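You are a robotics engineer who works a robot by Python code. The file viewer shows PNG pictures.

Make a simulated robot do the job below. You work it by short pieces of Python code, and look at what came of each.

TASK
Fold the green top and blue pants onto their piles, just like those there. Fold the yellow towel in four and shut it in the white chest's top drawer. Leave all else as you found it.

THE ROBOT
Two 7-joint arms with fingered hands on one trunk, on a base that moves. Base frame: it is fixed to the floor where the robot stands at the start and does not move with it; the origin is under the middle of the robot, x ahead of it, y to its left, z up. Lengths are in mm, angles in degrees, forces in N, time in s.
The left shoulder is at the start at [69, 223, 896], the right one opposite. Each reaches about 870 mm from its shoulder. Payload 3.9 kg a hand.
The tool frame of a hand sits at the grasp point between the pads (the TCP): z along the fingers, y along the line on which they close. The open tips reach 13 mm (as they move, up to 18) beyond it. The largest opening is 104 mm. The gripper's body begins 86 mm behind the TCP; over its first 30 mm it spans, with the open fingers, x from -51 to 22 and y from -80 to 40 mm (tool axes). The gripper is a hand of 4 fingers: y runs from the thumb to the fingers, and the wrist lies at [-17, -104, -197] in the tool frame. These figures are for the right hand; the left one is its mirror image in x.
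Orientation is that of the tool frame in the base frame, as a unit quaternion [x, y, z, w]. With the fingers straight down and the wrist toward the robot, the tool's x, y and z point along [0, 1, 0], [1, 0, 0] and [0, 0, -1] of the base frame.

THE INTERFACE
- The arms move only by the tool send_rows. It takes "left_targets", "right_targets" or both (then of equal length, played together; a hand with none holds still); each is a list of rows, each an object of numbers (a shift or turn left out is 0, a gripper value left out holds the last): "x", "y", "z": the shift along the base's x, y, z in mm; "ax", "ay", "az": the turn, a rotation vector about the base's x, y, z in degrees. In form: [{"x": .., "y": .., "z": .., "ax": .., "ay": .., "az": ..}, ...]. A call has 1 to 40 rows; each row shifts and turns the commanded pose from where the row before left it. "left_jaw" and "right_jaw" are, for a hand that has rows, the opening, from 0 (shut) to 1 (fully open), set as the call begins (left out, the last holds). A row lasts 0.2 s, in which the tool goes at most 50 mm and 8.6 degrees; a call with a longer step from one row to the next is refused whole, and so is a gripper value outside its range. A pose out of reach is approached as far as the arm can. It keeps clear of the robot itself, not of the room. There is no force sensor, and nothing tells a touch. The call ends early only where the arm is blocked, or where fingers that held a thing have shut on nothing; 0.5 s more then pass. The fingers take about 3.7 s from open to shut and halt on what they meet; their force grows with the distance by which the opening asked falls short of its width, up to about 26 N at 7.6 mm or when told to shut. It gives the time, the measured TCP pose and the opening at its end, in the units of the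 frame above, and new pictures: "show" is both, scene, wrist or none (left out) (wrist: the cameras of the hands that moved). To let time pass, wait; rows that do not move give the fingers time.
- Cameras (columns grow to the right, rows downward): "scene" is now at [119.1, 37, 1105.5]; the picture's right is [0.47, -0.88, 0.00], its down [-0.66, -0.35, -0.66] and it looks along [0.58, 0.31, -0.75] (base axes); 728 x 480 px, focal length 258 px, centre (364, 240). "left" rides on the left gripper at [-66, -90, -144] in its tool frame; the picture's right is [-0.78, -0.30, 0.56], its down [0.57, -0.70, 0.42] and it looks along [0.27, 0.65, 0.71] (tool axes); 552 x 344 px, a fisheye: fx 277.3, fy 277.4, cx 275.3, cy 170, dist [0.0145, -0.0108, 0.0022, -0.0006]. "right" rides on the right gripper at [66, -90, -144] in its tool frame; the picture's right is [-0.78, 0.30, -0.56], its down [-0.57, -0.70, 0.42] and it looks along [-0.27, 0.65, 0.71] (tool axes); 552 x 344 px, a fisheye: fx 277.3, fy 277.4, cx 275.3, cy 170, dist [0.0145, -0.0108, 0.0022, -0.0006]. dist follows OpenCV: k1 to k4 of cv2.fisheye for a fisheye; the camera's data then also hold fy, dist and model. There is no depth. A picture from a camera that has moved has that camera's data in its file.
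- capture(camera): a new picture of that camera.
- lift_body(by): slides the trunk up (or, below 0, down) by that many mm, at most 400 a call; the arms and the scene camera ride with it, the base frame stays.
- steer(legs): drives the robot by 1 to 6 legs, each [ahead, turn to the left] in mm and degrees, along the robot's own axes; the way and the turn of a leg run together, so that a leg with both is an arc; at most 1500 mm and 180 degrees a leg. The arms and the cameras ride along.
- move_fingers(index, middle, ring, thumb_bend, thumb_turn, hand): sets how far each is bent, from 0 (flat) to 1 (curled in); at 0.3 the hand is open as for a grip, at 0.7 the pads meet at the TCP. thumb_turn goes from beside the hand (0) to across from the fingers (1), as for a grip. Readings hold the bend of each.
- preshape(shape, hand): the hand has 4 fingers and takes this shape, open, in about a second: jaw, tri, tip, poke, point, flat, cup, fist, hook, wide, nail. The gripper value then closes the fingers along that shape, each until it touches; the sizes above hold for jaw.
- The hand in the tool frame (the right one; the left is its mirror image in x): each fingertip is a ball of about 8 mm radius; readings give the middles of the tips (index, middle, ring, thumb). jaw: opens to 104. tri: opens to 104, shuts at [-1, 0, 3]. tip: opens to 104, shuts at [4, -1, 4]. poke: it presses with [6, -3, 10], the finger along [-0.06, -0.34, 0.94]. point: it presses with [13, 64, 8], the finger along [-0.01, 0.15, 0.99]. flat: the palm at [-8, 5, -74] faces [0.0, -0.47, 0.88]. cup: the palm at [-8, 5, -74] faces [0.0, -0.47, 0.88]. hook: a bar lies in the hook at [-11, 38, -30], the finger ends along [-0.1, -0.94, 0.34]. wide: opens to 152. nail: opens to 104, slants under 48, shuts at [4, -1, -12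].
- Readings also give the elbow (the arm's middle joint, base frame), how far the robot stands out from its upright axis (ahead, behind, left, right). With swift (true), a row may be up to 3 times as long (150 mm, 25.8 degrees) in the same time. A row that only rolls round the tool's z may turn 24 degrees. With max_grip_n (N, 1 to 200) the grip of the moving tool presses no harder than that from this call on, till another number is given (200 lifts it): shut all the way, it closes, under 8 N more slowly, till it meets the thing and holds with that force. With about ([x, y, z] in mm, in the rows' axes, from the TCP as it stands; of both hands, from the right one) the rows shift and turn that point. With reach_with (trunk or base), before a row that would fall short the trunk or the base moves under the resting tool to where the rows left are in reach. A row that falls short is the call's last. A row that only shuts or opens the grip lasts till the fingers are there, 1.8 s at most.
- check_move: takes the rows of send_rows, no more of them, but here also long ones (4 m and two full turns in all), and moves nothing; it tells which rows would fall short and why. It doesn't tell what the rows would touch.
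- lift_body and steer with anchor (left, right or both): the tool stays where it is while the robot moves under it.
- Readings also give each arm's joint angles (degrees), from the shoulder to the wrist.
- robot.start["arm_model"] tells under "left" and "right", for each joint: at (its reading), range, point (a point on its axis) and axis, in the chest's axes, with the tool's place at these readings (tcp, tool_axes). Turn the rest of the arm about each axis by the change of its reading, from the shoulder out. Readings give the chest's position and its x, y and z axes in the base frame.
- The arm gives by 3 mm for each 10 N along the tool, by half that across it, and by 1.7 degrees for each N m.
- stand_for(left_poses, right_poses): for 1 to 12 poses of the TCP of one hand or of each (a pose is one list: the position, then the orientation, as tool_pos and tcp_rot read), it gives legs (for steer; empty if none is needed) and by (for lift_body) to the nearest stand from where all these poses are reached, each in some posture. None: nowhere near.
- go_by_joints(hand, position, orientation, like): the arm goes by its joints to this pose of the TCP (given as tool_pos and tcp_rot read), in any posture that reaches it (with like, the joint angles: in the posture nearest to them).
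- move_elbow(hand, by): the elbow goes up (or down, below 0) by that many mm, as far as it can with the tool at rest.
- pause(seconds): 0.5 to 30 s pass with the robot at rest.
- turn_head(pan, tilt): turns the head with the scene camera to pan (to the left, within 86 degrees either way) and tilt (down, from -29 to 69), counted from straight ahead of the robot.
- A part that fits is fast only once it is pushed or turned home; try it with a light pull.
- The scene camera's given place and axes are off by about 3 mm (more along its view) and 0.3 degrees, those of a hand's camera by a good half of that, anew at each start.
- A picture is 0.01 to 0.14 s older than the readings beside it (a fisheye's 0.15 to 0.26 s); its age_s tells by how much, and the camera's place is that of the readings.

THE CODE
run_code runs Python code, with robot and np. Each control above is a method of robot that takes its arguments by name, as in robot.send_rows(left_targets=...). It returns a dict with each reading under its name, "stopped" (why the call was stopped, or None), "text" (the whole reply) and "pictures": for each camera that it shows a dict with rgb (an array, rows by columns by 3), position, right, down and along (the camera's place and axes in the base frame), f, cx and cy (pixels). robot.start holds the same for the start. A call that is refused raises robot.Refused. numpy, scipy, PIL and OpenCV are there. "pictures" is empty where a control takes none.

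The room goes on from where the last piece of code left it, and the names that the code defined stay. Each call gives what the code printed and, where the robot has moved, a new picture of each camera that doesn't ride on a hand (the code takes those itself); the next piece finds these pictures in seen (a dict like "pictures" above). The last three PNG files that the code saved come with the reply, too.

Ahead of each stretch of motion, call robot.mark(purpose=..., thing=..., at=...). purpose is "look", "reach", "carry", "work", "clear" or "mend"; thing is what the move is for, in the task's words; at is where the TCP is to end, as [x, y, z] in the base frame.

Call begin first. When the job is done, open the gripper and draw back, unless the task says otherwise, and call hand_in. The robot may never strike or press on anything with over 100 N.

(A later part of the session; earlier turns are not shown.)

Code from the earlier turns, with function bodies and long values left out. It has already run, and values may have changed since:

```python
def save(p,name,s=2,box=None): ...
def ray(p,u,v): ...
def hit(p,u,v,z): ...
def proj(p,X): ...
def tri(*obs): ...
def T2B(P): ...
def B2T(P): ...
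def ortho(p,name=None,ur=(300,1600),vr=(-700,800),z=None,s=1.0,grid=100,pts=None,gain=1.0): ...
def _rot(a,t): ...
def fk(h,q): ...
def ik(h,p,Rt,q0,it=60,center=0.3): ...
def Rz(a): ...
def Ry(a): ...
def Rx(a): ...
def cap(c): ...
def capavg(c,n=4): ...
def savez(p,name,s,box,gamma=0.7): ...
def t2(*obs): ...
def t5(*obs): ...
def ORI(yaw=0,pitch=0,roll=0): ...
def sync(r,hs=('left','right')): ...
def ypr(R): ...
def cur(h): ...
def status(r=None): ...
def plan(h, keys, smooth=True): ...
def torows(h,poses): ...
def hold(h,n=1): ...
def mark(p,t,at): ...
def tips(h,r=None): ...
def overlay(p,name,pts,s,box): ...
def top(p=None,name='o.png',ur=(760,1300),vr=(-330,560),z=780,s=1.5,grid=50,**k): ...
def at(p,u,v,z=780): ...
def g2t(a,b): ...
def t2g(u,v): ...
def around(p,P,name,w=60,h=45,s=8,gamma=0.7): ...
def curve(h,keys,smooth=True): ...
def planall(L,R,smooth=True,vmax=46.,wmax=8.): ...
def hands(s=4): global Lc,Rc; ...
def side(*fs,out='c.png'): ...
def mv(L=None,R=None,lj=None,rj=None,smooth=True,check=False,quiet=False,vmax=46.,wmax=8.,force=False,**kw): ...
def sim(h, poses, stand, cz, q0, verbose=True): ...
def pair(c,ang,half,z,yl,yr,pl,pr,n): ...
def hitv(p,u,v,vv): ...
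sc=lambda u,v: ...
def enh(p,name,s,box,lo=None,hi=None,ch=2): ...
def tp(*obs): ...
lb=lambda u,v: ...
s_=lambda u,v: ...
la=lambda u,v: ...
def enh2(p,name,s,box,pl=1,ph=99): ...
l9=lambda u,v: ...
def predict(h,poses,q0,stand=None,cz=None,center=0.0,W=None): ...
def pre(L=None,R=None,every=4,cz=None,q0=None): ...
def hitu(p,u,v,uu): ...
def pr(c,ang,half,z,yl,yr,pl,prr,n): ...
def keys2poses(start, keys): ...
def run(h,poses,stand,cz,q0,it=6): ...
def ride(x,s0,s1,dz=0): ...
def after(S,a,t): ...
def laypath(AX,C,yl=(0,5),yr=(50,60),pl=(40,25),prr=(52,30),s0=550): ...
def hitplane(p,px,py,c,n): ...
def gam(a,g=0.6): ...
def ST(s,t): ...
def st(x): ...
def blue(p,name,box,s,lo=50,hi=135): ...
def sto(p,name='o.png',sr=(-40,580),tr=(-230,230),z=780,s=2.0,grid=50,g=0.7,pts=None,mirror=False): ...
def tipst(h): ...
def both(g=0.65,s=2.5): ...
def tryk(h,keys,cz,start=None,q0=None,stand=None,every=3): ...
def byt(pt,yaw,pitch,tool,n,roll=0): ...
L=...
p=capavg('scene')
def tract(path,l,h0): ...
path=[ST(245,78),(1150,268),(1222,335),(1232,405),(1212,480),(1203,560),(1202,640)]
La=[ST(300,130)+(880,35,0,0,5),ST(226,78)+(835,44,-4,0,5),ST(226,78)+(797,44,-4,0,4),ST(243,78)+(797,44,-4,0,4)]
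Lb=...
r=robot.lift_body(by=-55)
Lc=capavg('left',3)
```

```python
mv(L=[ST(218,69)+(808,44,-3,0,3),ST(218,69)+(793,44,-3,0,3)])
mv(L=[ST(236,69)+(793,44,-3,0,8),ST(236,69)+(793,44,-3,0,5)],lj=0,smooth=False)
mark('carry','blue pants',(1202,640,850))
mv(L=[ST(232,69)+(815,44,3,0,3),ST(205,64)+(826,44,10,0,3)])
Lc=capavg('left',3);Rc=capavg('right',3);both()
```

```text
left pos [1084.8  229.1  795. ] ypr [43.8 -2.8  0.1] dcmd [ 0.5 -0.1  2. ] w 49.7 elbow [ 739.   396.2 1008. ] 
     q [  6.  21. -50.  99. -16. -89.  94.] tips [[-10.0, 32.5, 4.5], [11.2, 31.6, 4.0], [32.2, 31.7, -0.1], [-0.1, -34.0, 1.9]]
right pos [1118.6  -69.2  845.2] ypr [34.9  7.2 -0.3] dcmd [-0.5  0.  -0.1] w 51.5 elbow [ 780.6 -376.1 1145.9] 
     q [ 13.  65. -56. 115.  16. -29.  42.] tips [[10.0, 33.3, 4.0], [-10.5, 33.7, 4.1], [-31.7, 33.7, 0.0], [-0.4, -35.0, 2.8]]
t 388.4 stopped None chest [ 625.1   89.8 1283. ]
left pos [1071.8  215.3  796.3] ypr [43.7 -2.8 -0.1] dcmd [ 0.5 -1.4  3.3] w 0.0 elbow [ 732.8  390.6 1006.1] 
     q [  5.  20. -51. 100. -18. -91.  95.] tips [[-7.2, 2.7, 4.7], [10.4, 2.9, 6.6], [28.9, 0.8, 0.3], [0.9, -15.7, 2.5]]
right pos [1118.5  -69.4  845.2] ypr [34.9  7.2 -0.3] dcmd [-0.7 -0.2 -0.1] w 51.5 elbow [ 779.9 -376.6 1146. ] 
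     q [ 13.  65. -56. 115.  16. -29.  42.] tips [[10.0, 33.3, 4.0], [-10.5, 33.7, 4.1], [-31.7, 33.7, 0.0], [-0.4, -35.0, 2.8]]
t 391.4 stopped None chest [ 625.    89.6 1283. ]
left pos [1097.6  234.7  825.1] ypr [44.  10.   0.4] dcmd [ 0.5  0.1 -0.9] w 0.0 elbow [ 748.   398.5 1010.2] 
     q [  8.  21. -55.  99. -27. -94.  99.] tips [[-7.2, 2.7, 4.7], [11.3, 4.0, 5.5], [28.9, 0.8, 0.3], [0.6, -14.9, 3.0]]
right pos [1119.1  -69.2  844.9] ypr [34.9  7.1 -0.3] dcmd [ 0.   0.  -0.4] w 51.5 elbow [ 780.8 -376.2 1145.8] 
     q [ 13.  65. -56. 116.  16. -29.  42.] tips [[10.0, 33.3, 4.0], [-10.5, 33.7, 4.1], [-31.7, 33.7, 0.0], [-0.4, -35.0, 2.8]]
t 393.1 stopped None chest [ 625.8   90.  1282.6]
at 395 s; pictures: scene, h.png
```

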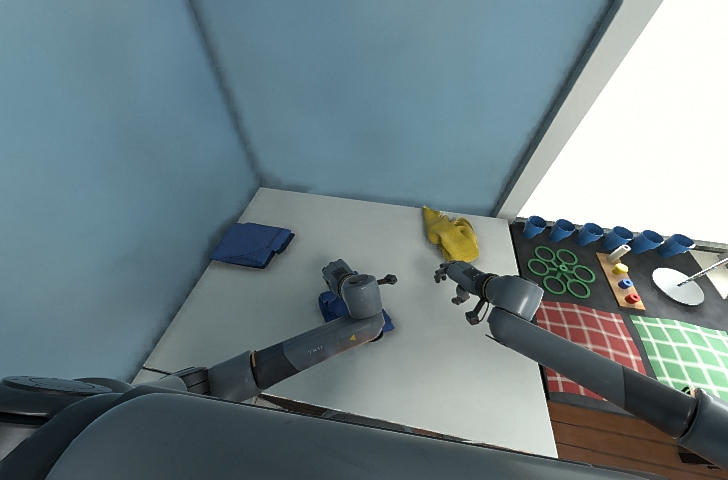

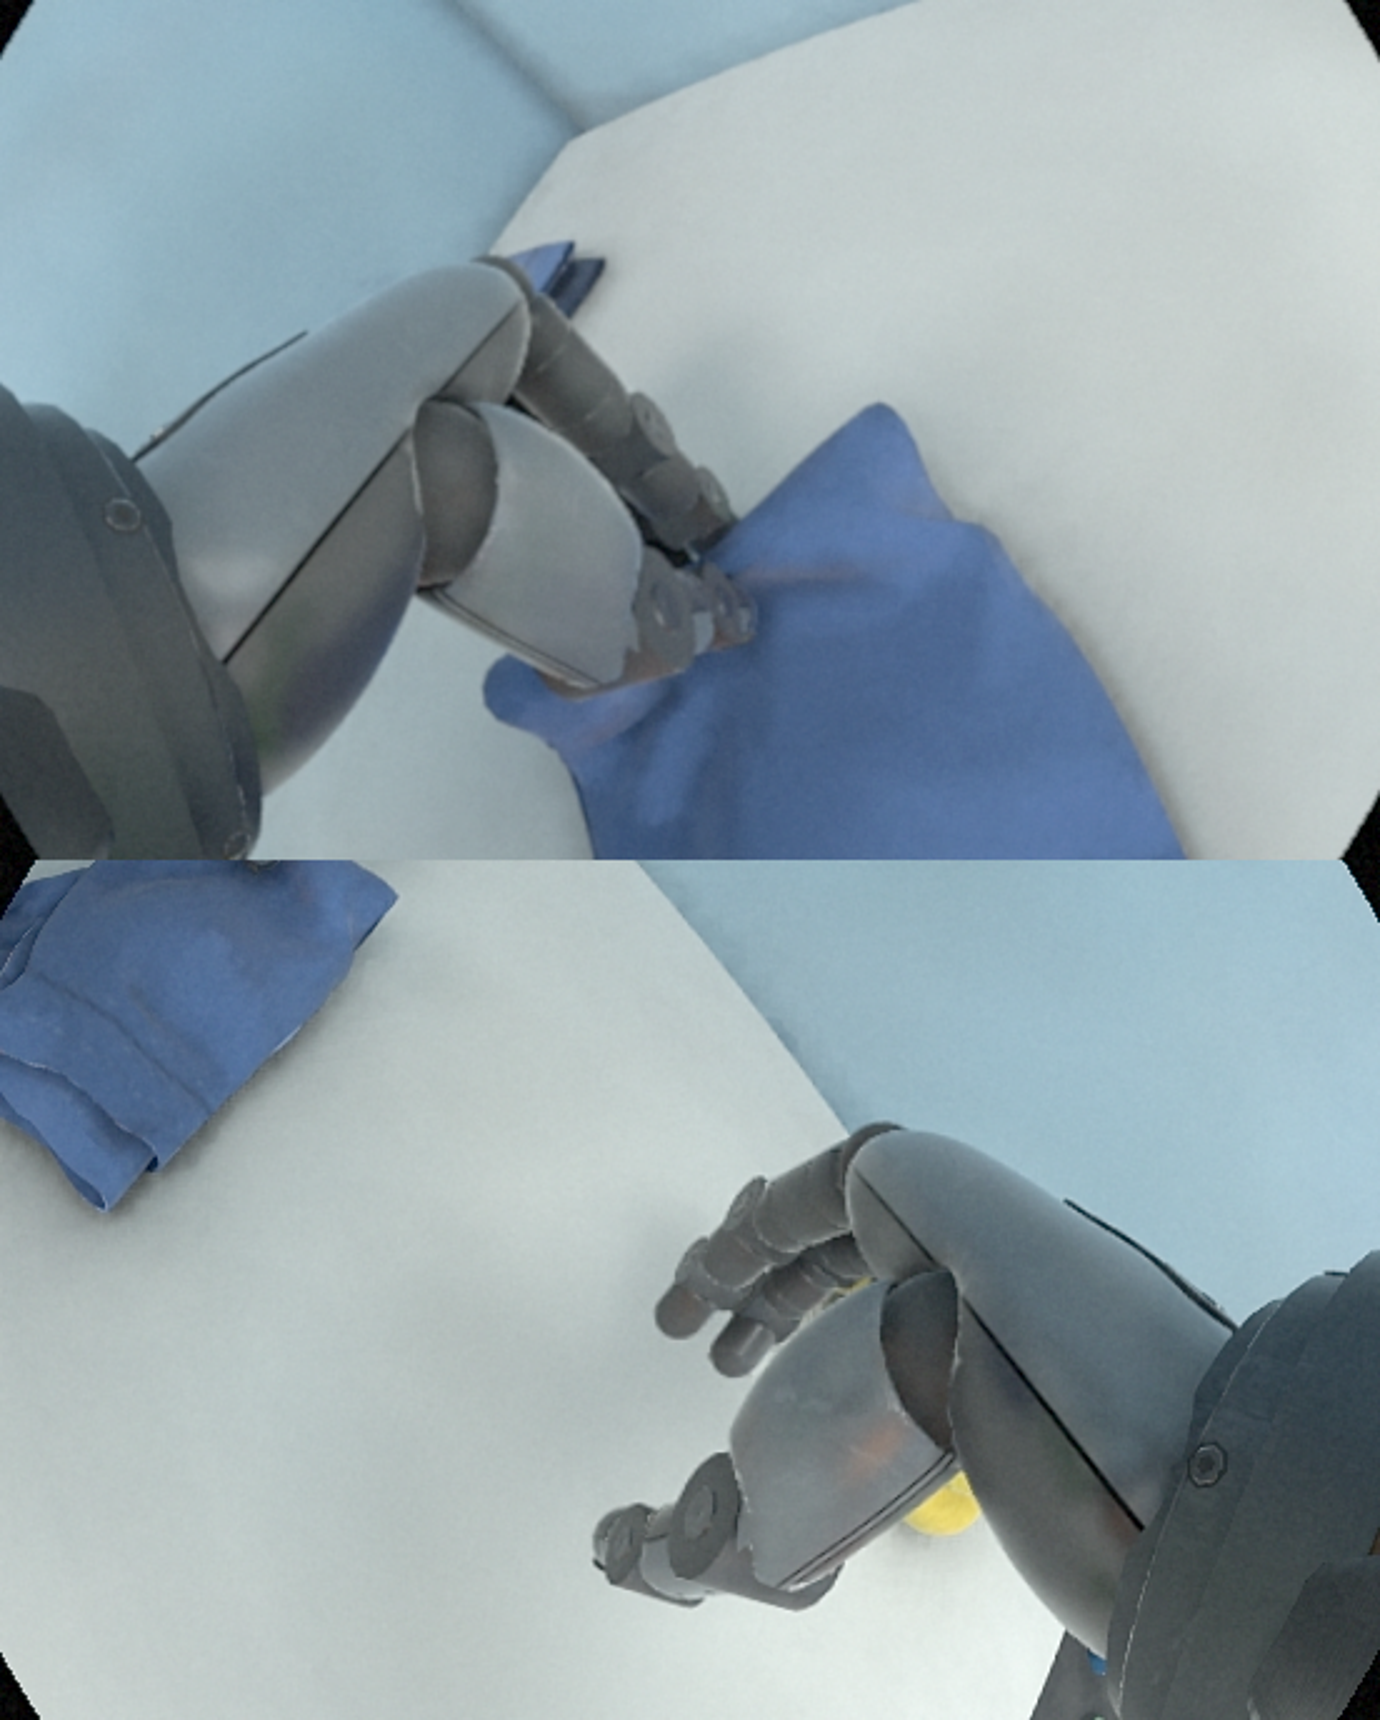

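```python
Lb=[(1175,266,826,44,12,0,4),(1242,308,826,52,14,0,4),(1258,362,832,72,16,0,4),(1232,425,866,90,20,0,5)]
mv(L=Lb,vmax=30)
p=capavg('scene');ortho(p,'o.png',ur=(1000,1400),vr=(150,720),z=800,s=2.2,grid=50,gain=1.4)
Lc=capavg('left',3);Rc=capavg('right',3);both()
ortho(Lc,'l.png',ur=(1080,1400),vr=(300,740),z=808,s=2.5,grid=20,gain=1.3)
```

```text
left pos [1232.   424.8  865.2] ypr [89.8 20.2  0.3] dcmd [-0.  -0.2 -0.8] w 0.0 elbow [ 887.9  354.6 1068.1] 
     q [  36.   14.  -36.   53.  -18. -103.  115.] tips [[-6.9, 1.3, 4.2], [11.3, 4.0, 5.5], [28.9, 0.8, 0.3], [2.8, -14.8, 3.6]]
right pos [1119.   -68.9  844.9] ypr [34.9  7.1 -0.3] dcmd [-0.1  0.4 -0.4] w 51.5 elbow [ 780.8 -376.2 1145.8] 
     q [ 13.  65. -56. 115.  16. -29.  42.] tips [[10.0, 33.3, 4.0], [-10.5, 33.7, 4.1], [-31.7, 33.7, 0.0], [-0.4, -35.0, 2.8]]
t 402.9 stopped None chest [ 625.6   90.3 1283. ]
at 405 s; pictures: scene, o.png, h.png, l.png
```

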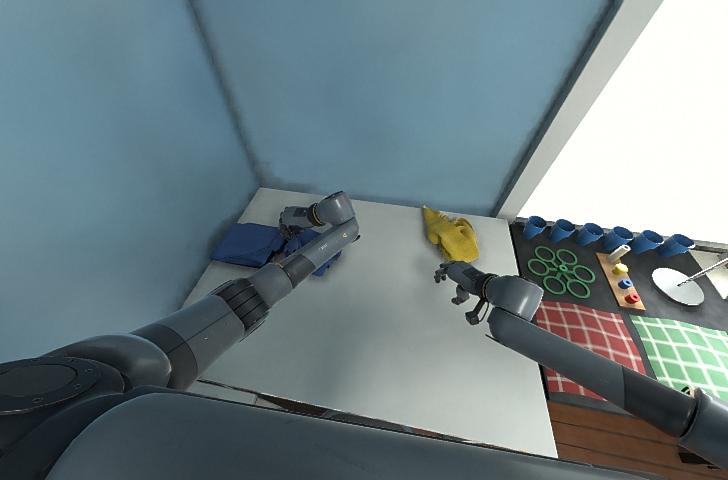

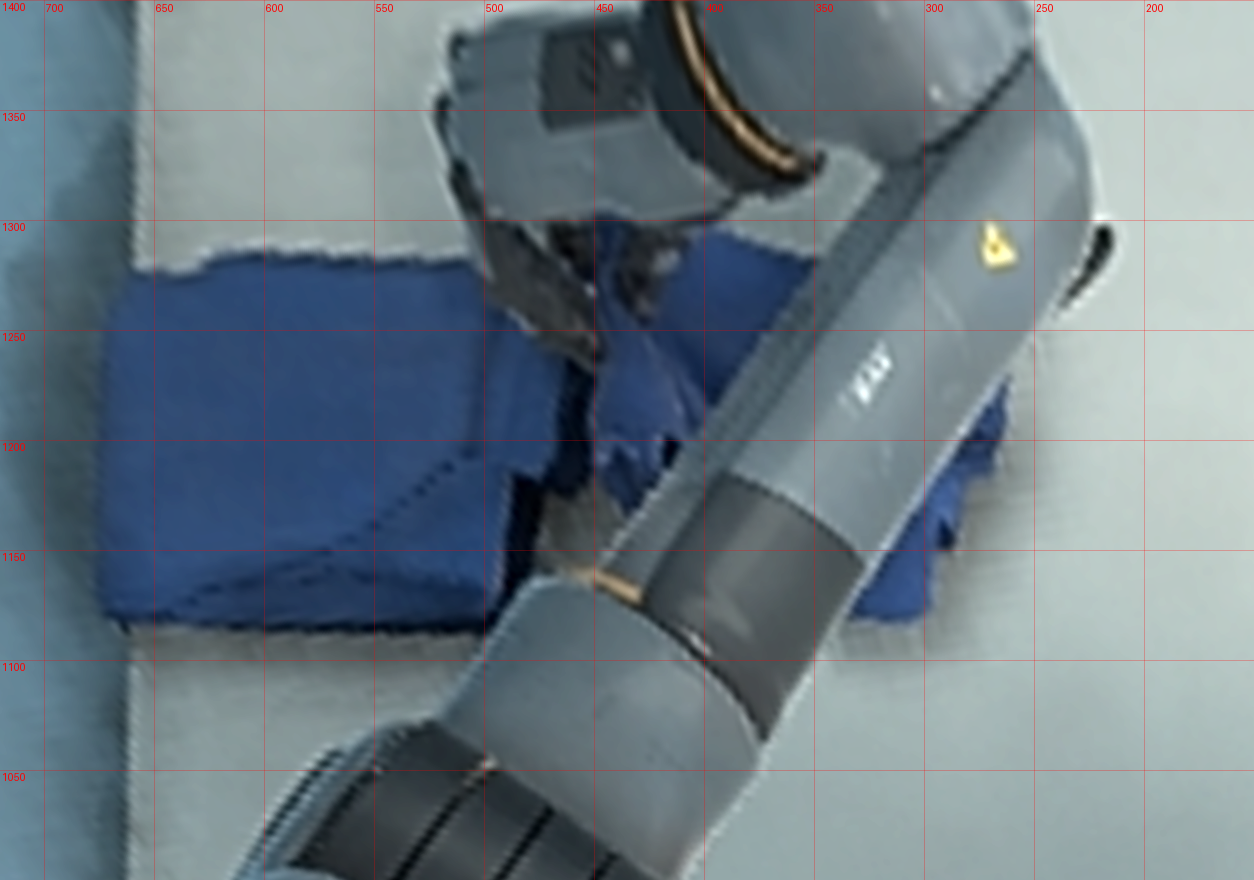

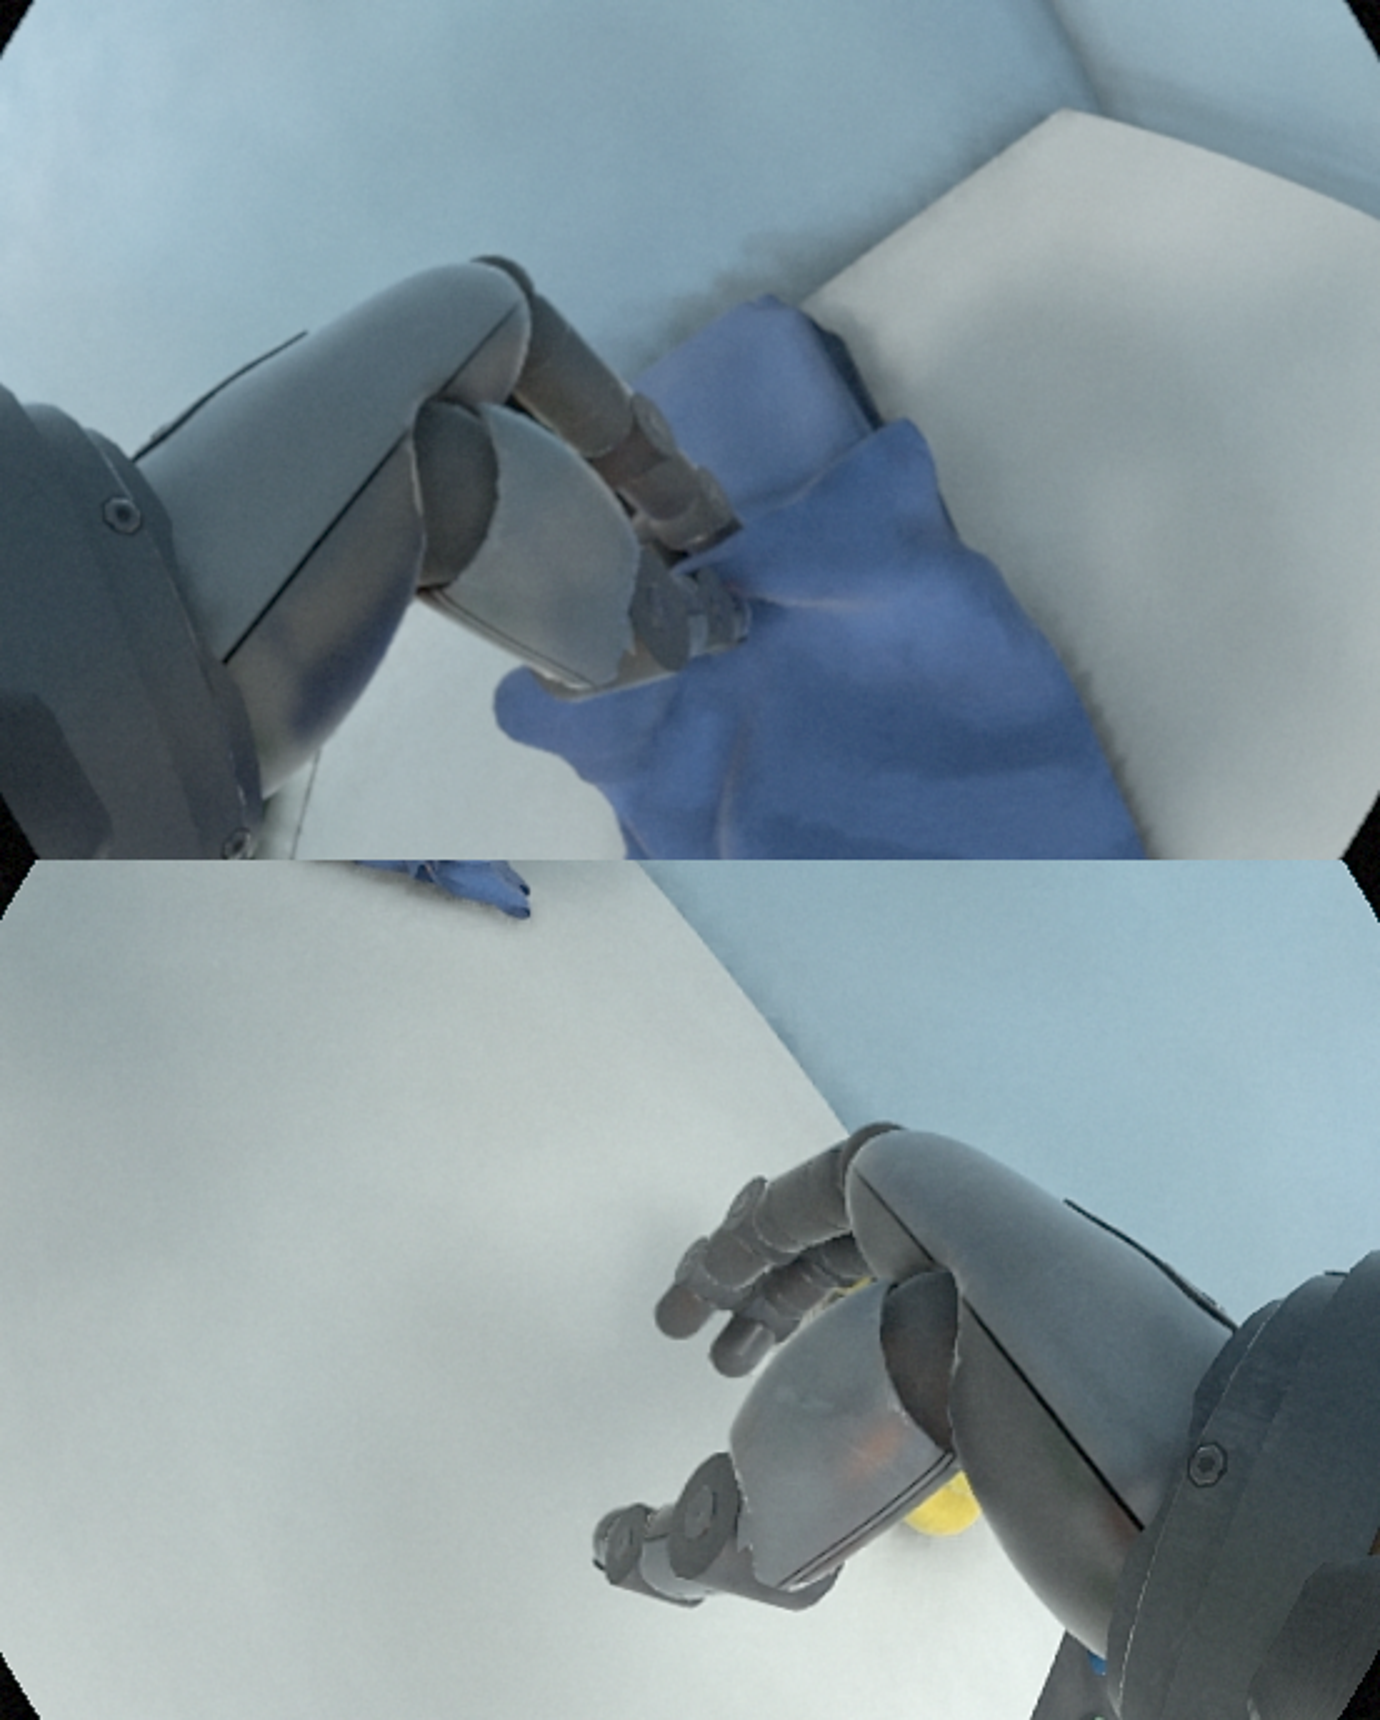

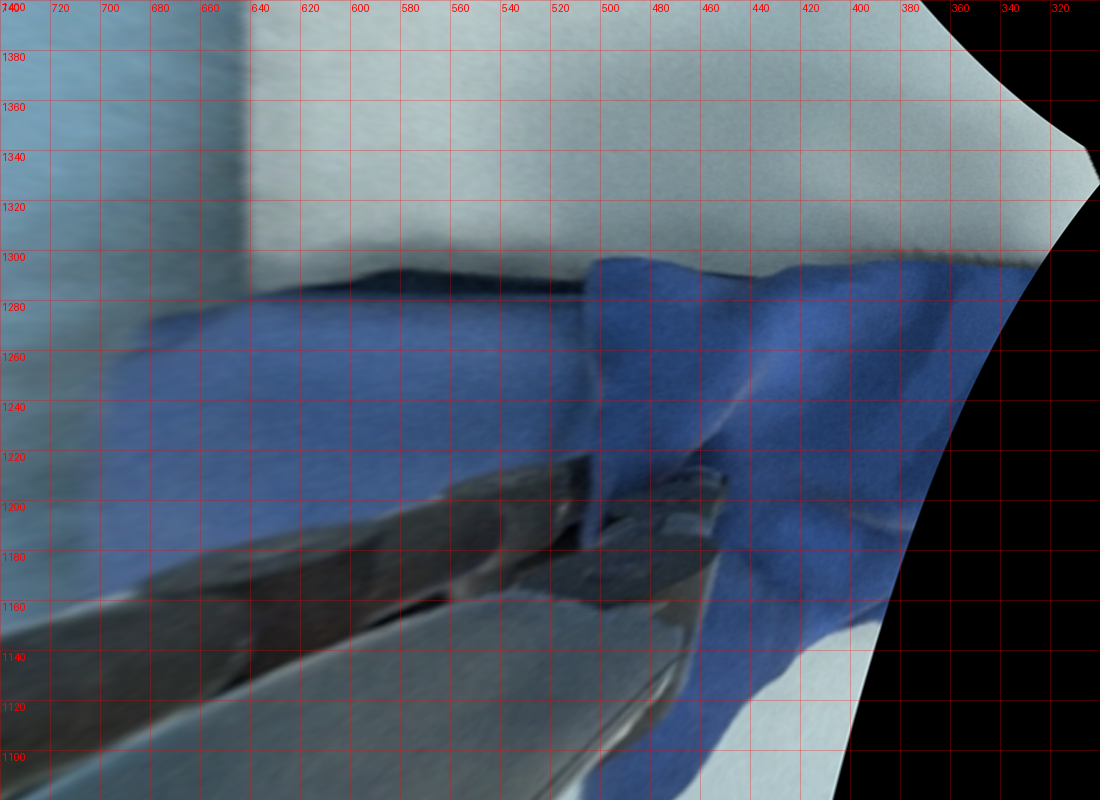

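```python
Lb=[(1220,480,876,90,24,0,4),(1210,560,872,90,28,0,5),(1208,630,856,89,32,0,6)]
mv(L=Lb,vmax=22)
p=capavg('scene');ortho(p,'o.png',ur=(1040,1360),vr=(350,720),z=815,s=3,grid=20,gain=1.5)
Lc=capavg('left',3);Rc=capavg('right',3);both()
```

```text
left pos [1208.3  629.1  856.2] ypr [89.  32.   0.1] dcmd [ 0.3 -0.9  0.2] w 0.0 elbow [ 860.2  435.3 1075.9] 
     q [ 30.  30. -36.  47. -21. -87. 115.] tips [[-6.5, 3.3, 3.6], [11.0, 4.7, 7.1], [30.1, 0.4, 0.9], [2.8, -14.8, 3.6]]
right pos [1119.1  -69.3  844.8] ypr [34.9  7.1 -0.3] dcmd [-0.1 -0.  -0.5] w 51.5 elbow [ 780.8 -376.2 1145.8] 
     q [ 13.  65. -56. 115.  16. -29.  42.] tips [[10.0, 33.3, 4.0], [-10.5, 33.7, 4.1], [-31.7, 33.7, 0.0], [-0.4, -35.0, 2.8]]
t 408.0 stopped None chest [ 625.9   89.5 1283.4]
at 409 s; pictures: scene, o.png, h.png
```

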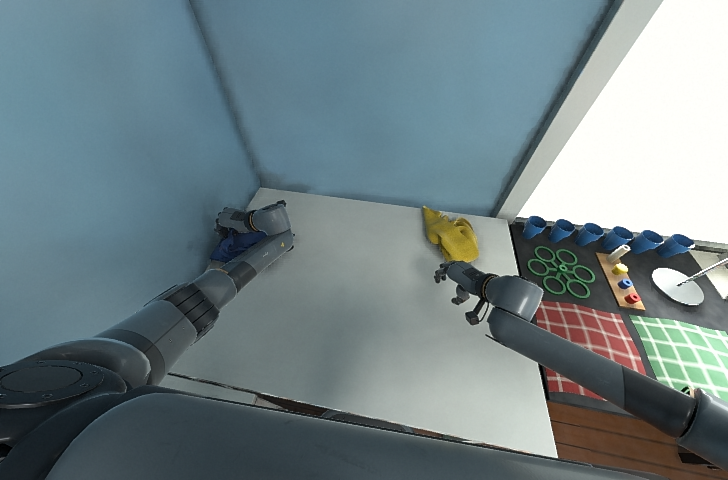

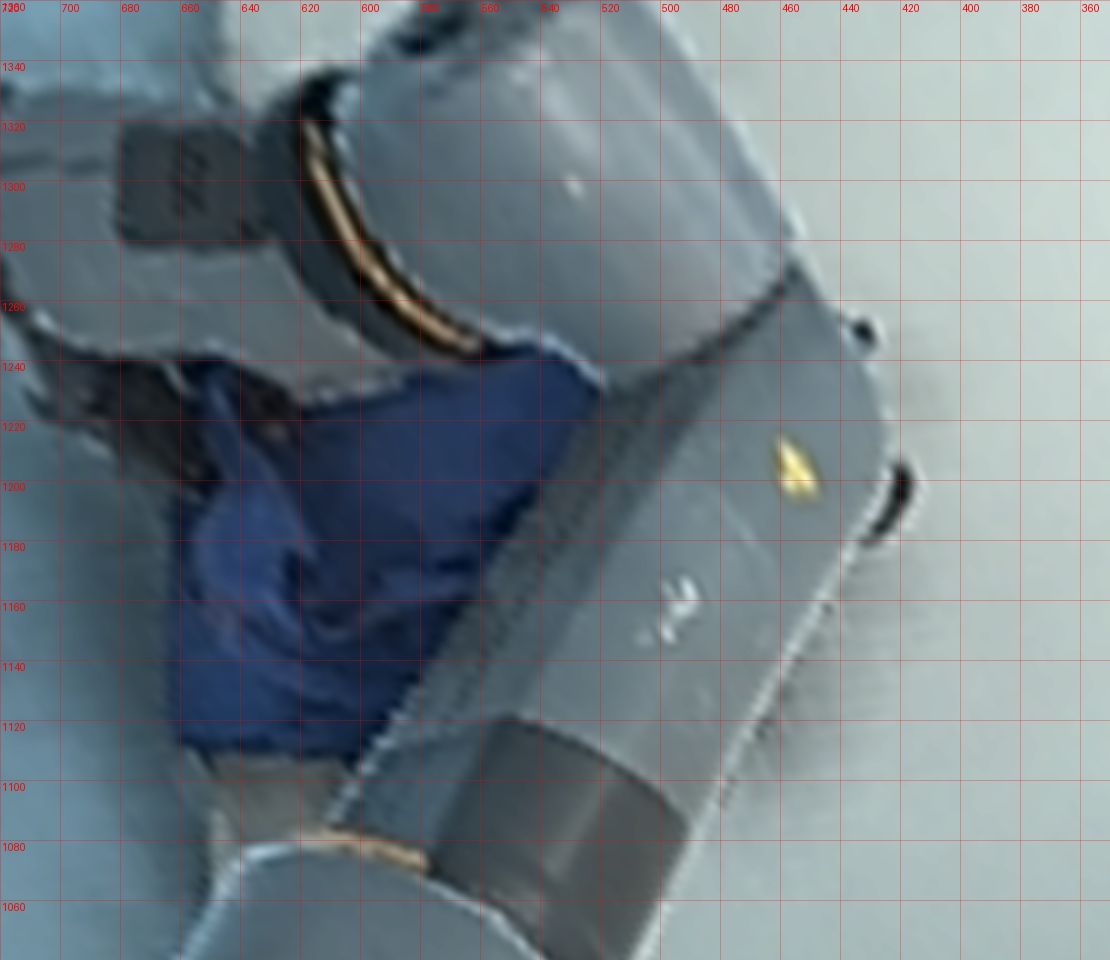

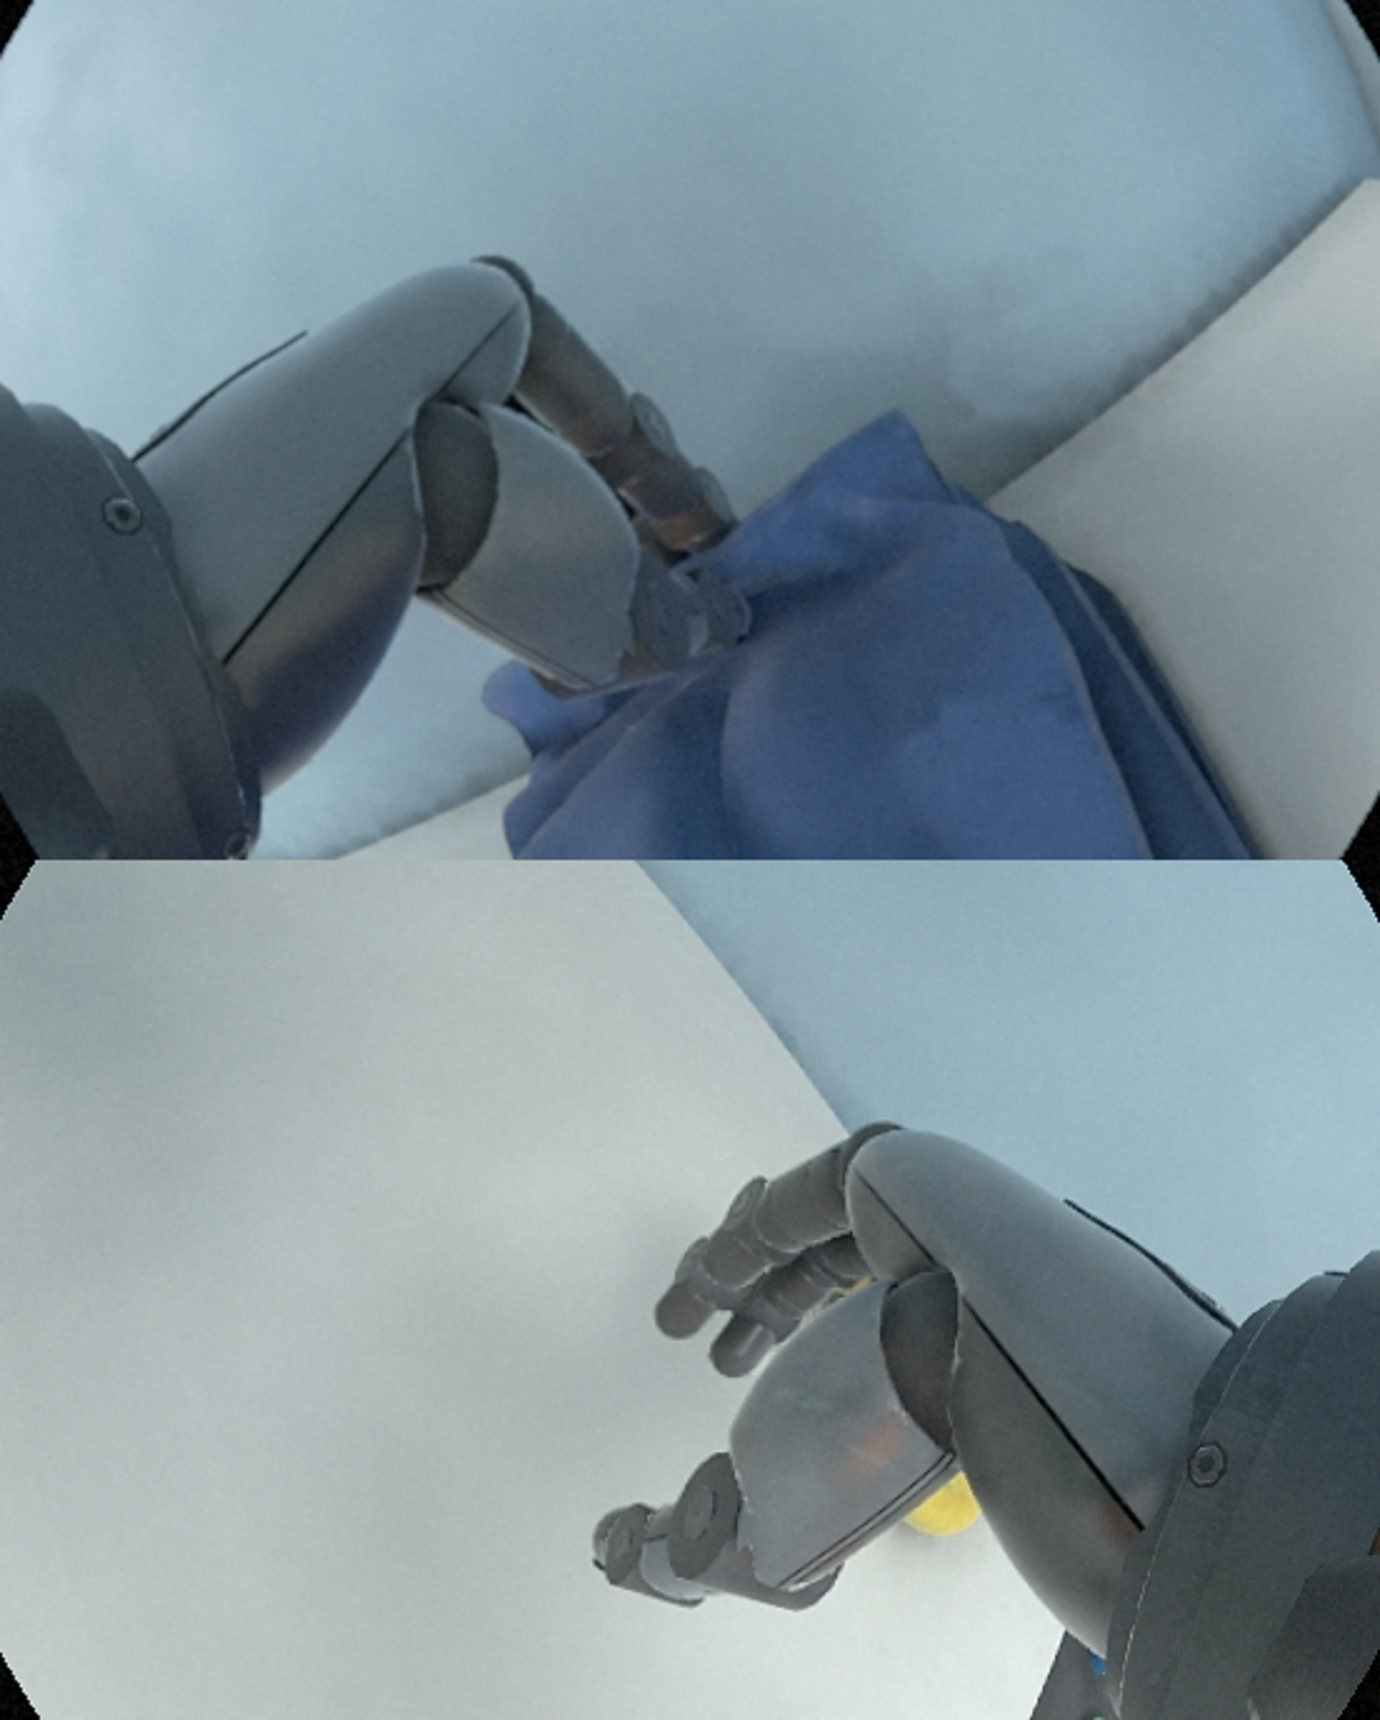

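```python
mv(L=[(1214,647,848,89,34,0,3),(1215,655,840,89,35,0,3)])
mark('clear','blue pants',(1215,625,880))
mv(L=[(1215,653,844,89,33,0,3),(1215,648,852,89,30,0,4),(1215,632,880,89,30,0,3),(1215,600,895,89,30,0,3)],lj=0.3)
p=capavg('scene');ortho(p,'o.png',ur=(1040,1360),vr=(350,720),z=815,s=3,grid=20,gain=1.5)
Lc=capavg('left',3);Rc=capavg('right',3);both()
```

```text
left pos [1217.2  649.   850. ] ypr [88.9 34.9  0.1] dcmd [ 2.2 -6.  10. ] w 0.0 elbow [ 882.8  418.1 1086. ] 
     q [ 36.  28. -39.  33. -22. -81. 119.] tips [[-6.5, 3.3, 3.6], [11.0, 6.1, 7.5], [29.3, 2.3, 0.6], [2.6, -14.1, 2.6]]
right pos [1116.9  -71.6  845.6] ypr [35.   7.3 -0.2] dcmd [-2.2 -2.3  0.3] w 51.5 elbow [ 779.4 -375.6 1145.9] 
     q [ 13.  65. -56. 115.  16. -29.  42.] tips [[10.0, 33.3, 4.0], [-10.5, 33.7, 4.1], [-31.7, 33.7, 0.0], [-0.4, -35.0, 2.8]]
t 410.3 stopped None chest [ 622.8   86.4 1283.5]
left pos [1215.4  599.8  894.5] ypr [89.  30.3  0.1] dcmd [ 0.4 -0.2 -0.5] w 32.9 elbow [ 857.5  441.7 1078.1] 
     q [ 30.  31. -34.  57. -20. -94. 110.] tips [[-8.1, 24.6, 5.1], [10.8, 24.5, 4.4], [32.3, 23.8, 0.1], [-0.1, -24.0, 3.5]]
right pos [1118.8  -69.8  845.4] ypr [34.9  7.1 -0.3] dcmd [-0.3 -0.6  0.1] w 51.5 elbow [ 779.7 -376.6 1147.2] 
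     q [ 13.  65. -56. 116.  16. -29.  42.] tips [[10.0, 33.3, 4.0], [-10.5, 33.7, 4.1], [-31.7, 33.7, 0.0], [-0.4, -35.0, 2.8]]
t 413.6 stopped None chest [ 625.8   89.6 1282.8]
at 414 s; pictures: scene, o.png, h.png
```

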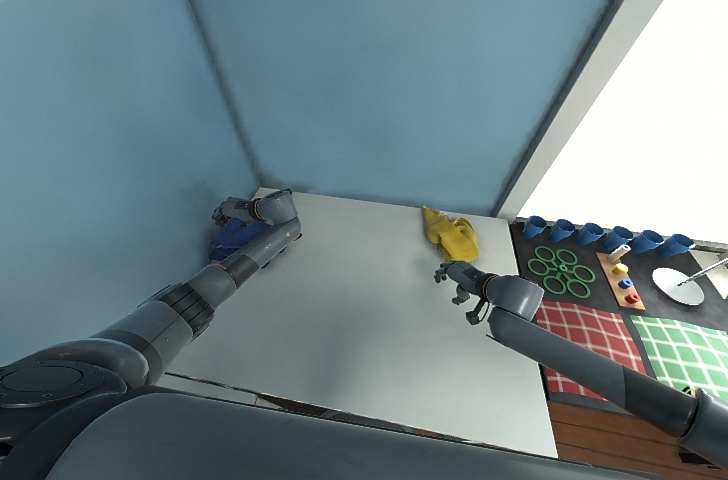

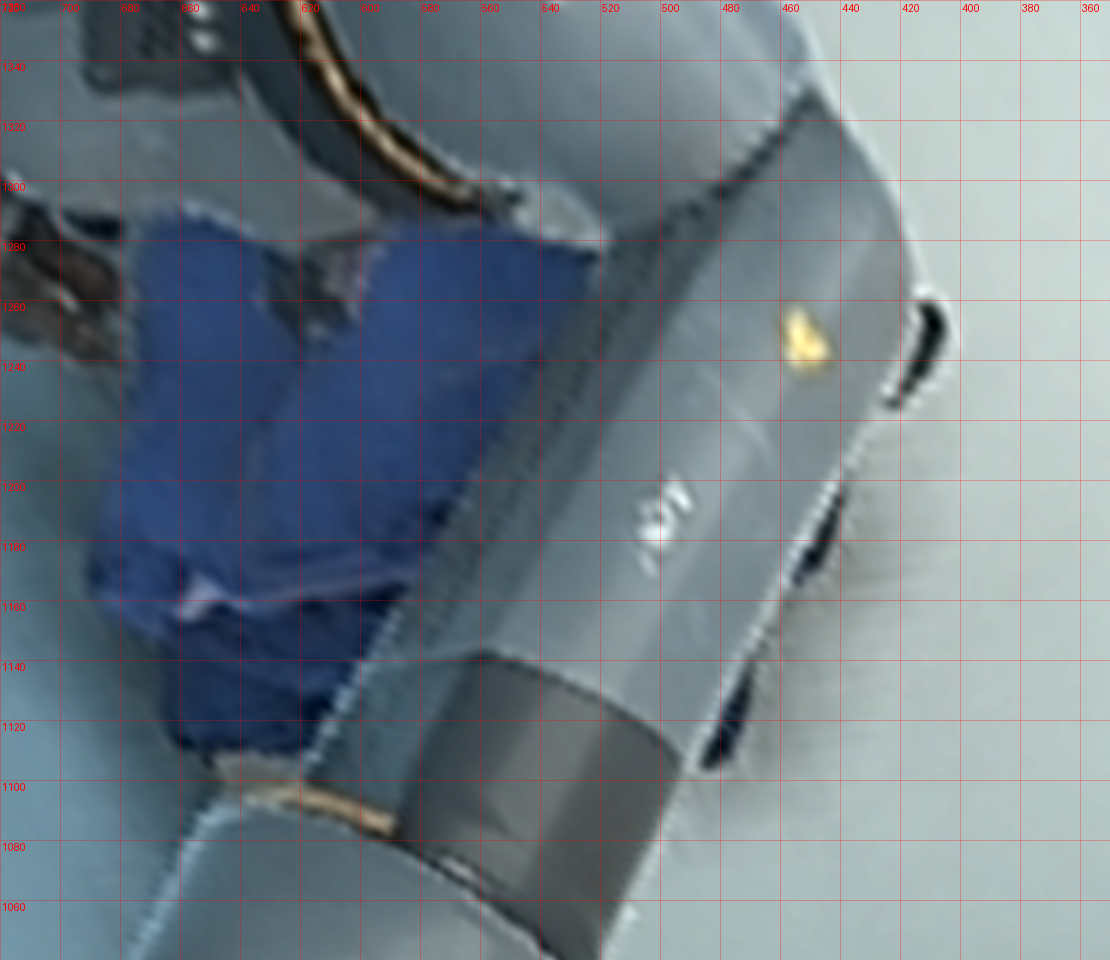

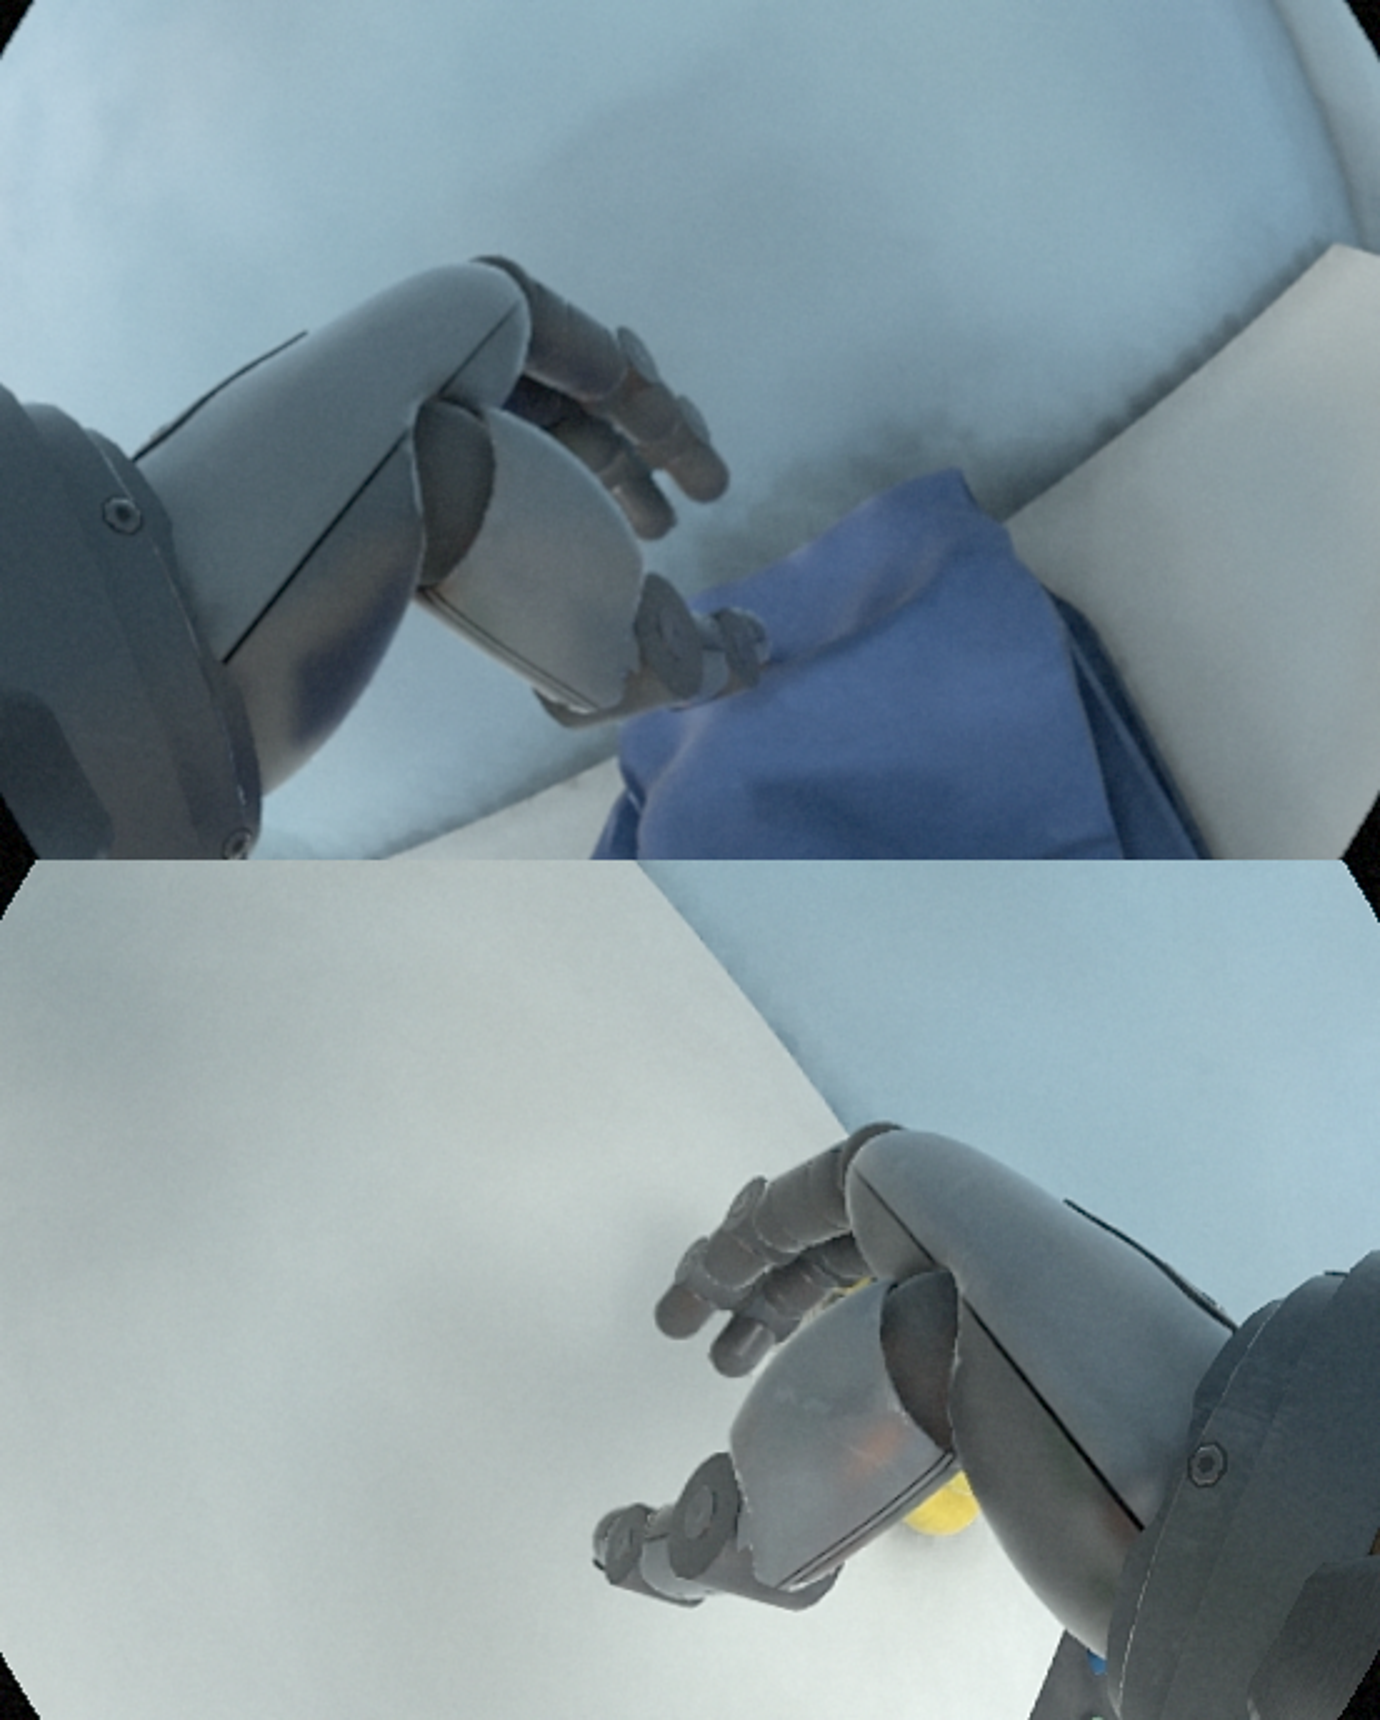

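```python
px=lambda p,X:proj(p,T2B(np.array([X],float)))[0]
a=px(p,(1288,668,815));print(a)
print(tp((p,*a),(Lc,384,189)))
a=px(p,(1160,688,815));print(a, tp((p,*a),(Lc,249,297)))
print(B2T(Lc['position']),B2T(p['position']))
for z in (780,786):print([at(Lc,*q,z) for q in [(405,207),(470,157),(532,98),(160,340),(240,305)]])
savez(p,'s.png',10,(195,185,315,280),0.6)
```

```text
[233.7 217. ]
(array([1283.1,  663. ,  826.7]), array([4.3, 4.3]))
[209.2 244.7] (array([1131.6,  639.7,  844.9]), array([17.1, 17.1]))
[1278.8  449.3  973.3] [ 749.6  104.1 1488.1]
[array([1294.1,  687.6,  780. ]), array([1386.1,  687.5,  780. ]), array([1505.9,  690.9,  780. ]), array([865.2, 689.7, 780. ]), array([1056.9,  688.5,  780. ])]
[array([1293.7,  680.2,  786. ]), array([1382.7,  680.1,  786. ]), array([1498.8,  683.4,  786. ]), array([878. , 682.3, 786. ]), array([1063.8,  681. ,  786. ])]
at 414 s; pictures: s.png
```

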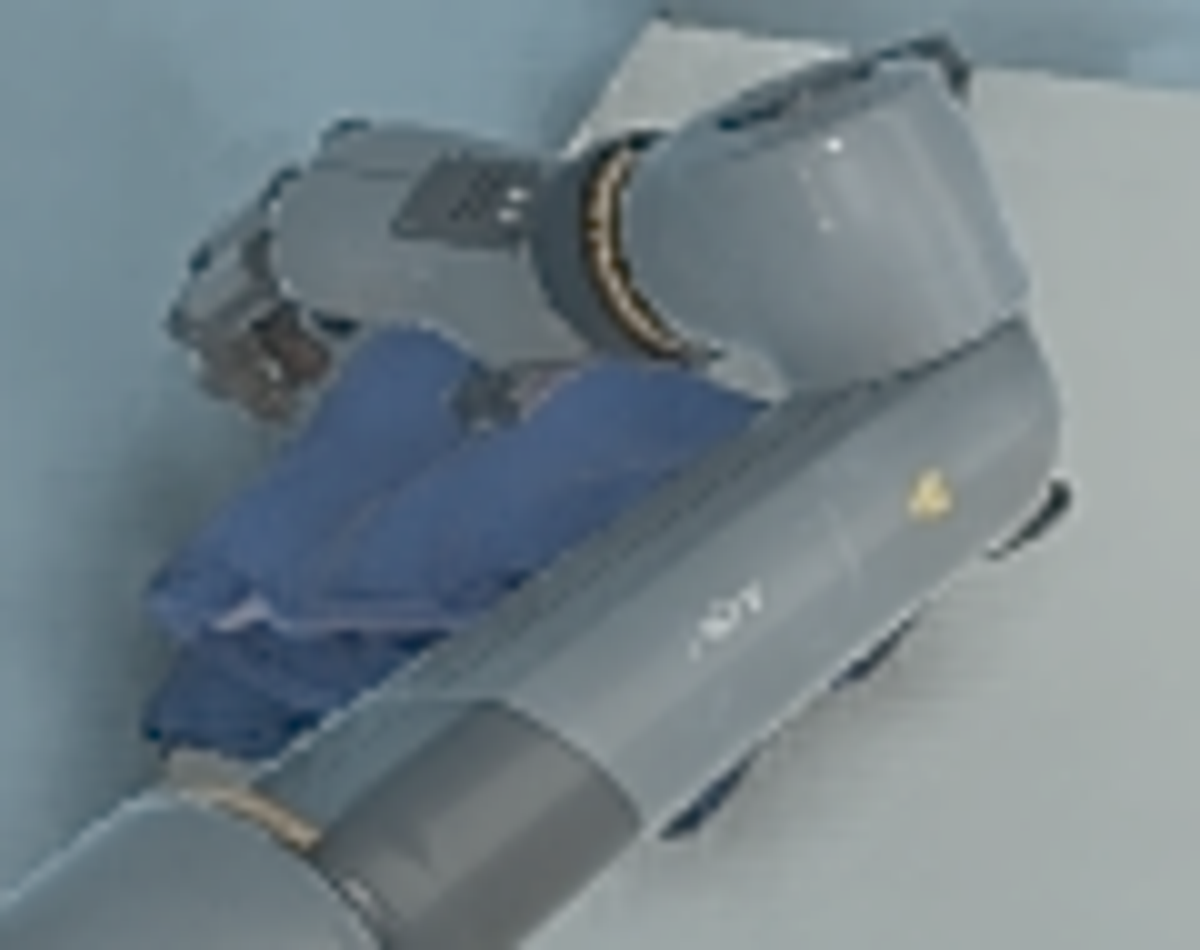

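```python
mark('work','blue pants',(1155,658,857))
L=[(1228,612,872,89,33,0,4),(1230,628,859,89,35,0,3),(1226,654,858,89,35,0,4),(1195,659,858,89,35,0,3),(1158,658,858,89,35,0,4),(1150,645,900,85,32,0,3)]
print(mv(L=L,check=True))
mv(L=L,lj=0.02)
mark('clear','blue pants',(1150,300,960))
L=[(1150,520,960,60,22,0,5),(1130,250,970,5,15,0,8)]
pre(L=L,every=4)
mv(L=L,lj=0.5)
p=capavg('scene',8);ortho(p,'o.png',ur=(1040,1360),vr=(380,720),z=825,s=3.5,grid=20,gain=1.6)
savez(p,'s.png',10,(195,195,315,285),0.6)
```

```text
rows 21 | every row is in reach
True
left pos [1149.6  644.8  899.4] ypr [84.9 32.4  0.1] dcmd [-0.4 -0.2 -0.6] w 1.1 elbow [ 779.   496.  1072.1] 
     q [ 14.  42. -30.  77. -22. -93. 109.] tips [[-6.9, 8.8, 3.4], [11.1, 8.7, 4.1], [29.2, 8.8, 0.9], [0.9, -9.4, 3.2]]
right pos [1119.1  -69.4  845.2] ypr [34.9  7.1 -0.3] dcmd [-0.1 -0.1 -0.1] w 51.5 elbow [ 780.7 -376.2 1146.1] 
     q [ 13.  65. -56. 116.  16. -29.  42.] tips [[10.0, 33.3, 4.0], [-10.5, 33.7, 4.1], [-31.7, 33.7, 0.0], [-0.4, -35.0, 2.8]]
t 418.2 stopped None chest [ 625.5   89.9 1282.7]
left 0 [1150.   624.3  915. ] q [ 12.  43. -28.  85. -21. -93. 105.] e 0 elbow [ 766.  503. 1074.]
left 4 [1150.   530.1  958.8] q [  5.  46. -26. 108. -16. -92.  92.] e 0 elbow [ 734.  514. 1076.]
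left 8 [1145.7  417.1  966.5] q [  3.  47. -32. 120. -14. -85.  82.] e 0 elbow [ 723.  516. 1075.]
left 12 [1133.7  285.7  969.9] q [  7.  46. -42. 128. -11. -76.  71.] e 0 elbow [ 739.  510. 1073.]
left 13 [1130.  250.  970.] q [  9.  46. -45. 128.  -9. -74.  67.] e 0 elbow [ 748.  507. 1072.]
left pos [1130.5  249.5  969.3] ypr [ 4.9 15.3  0.1] dcmd [ 0.5 -0.5 -0.7] w 50.4 elbow [ 754.7  514.5 1081.1] 
     q [ 11.  48. -48. 128.  -9. -73.  70.] tips [[-9.7, 32.4, 4.0], [10.9, 33.6, 4.3], [31.9, 33.4, 0.6], [-0.1, -35.2, 3.0]]
right pos [1119.1  -69.3  845.3] ypr [34.9  7.1 -0.3] dcmd [-0.1 -0.   0. ] w 51.5 elbow [ 780.7 -376.2 1147.2] 
     q [ 13.  65. -56. 115.  16. -29.  42.] tips [[10.0, 33.3, 4.0], [-10.5, 33.7, 4.1], [-31.7, 33.7, 0.0], [-0.4, -35.0, 2.8]]
t 421.9 stopped None chest [ 625.6   90.1 1283.1]
at 422 s; pictures: scene, o.png, s.png
```

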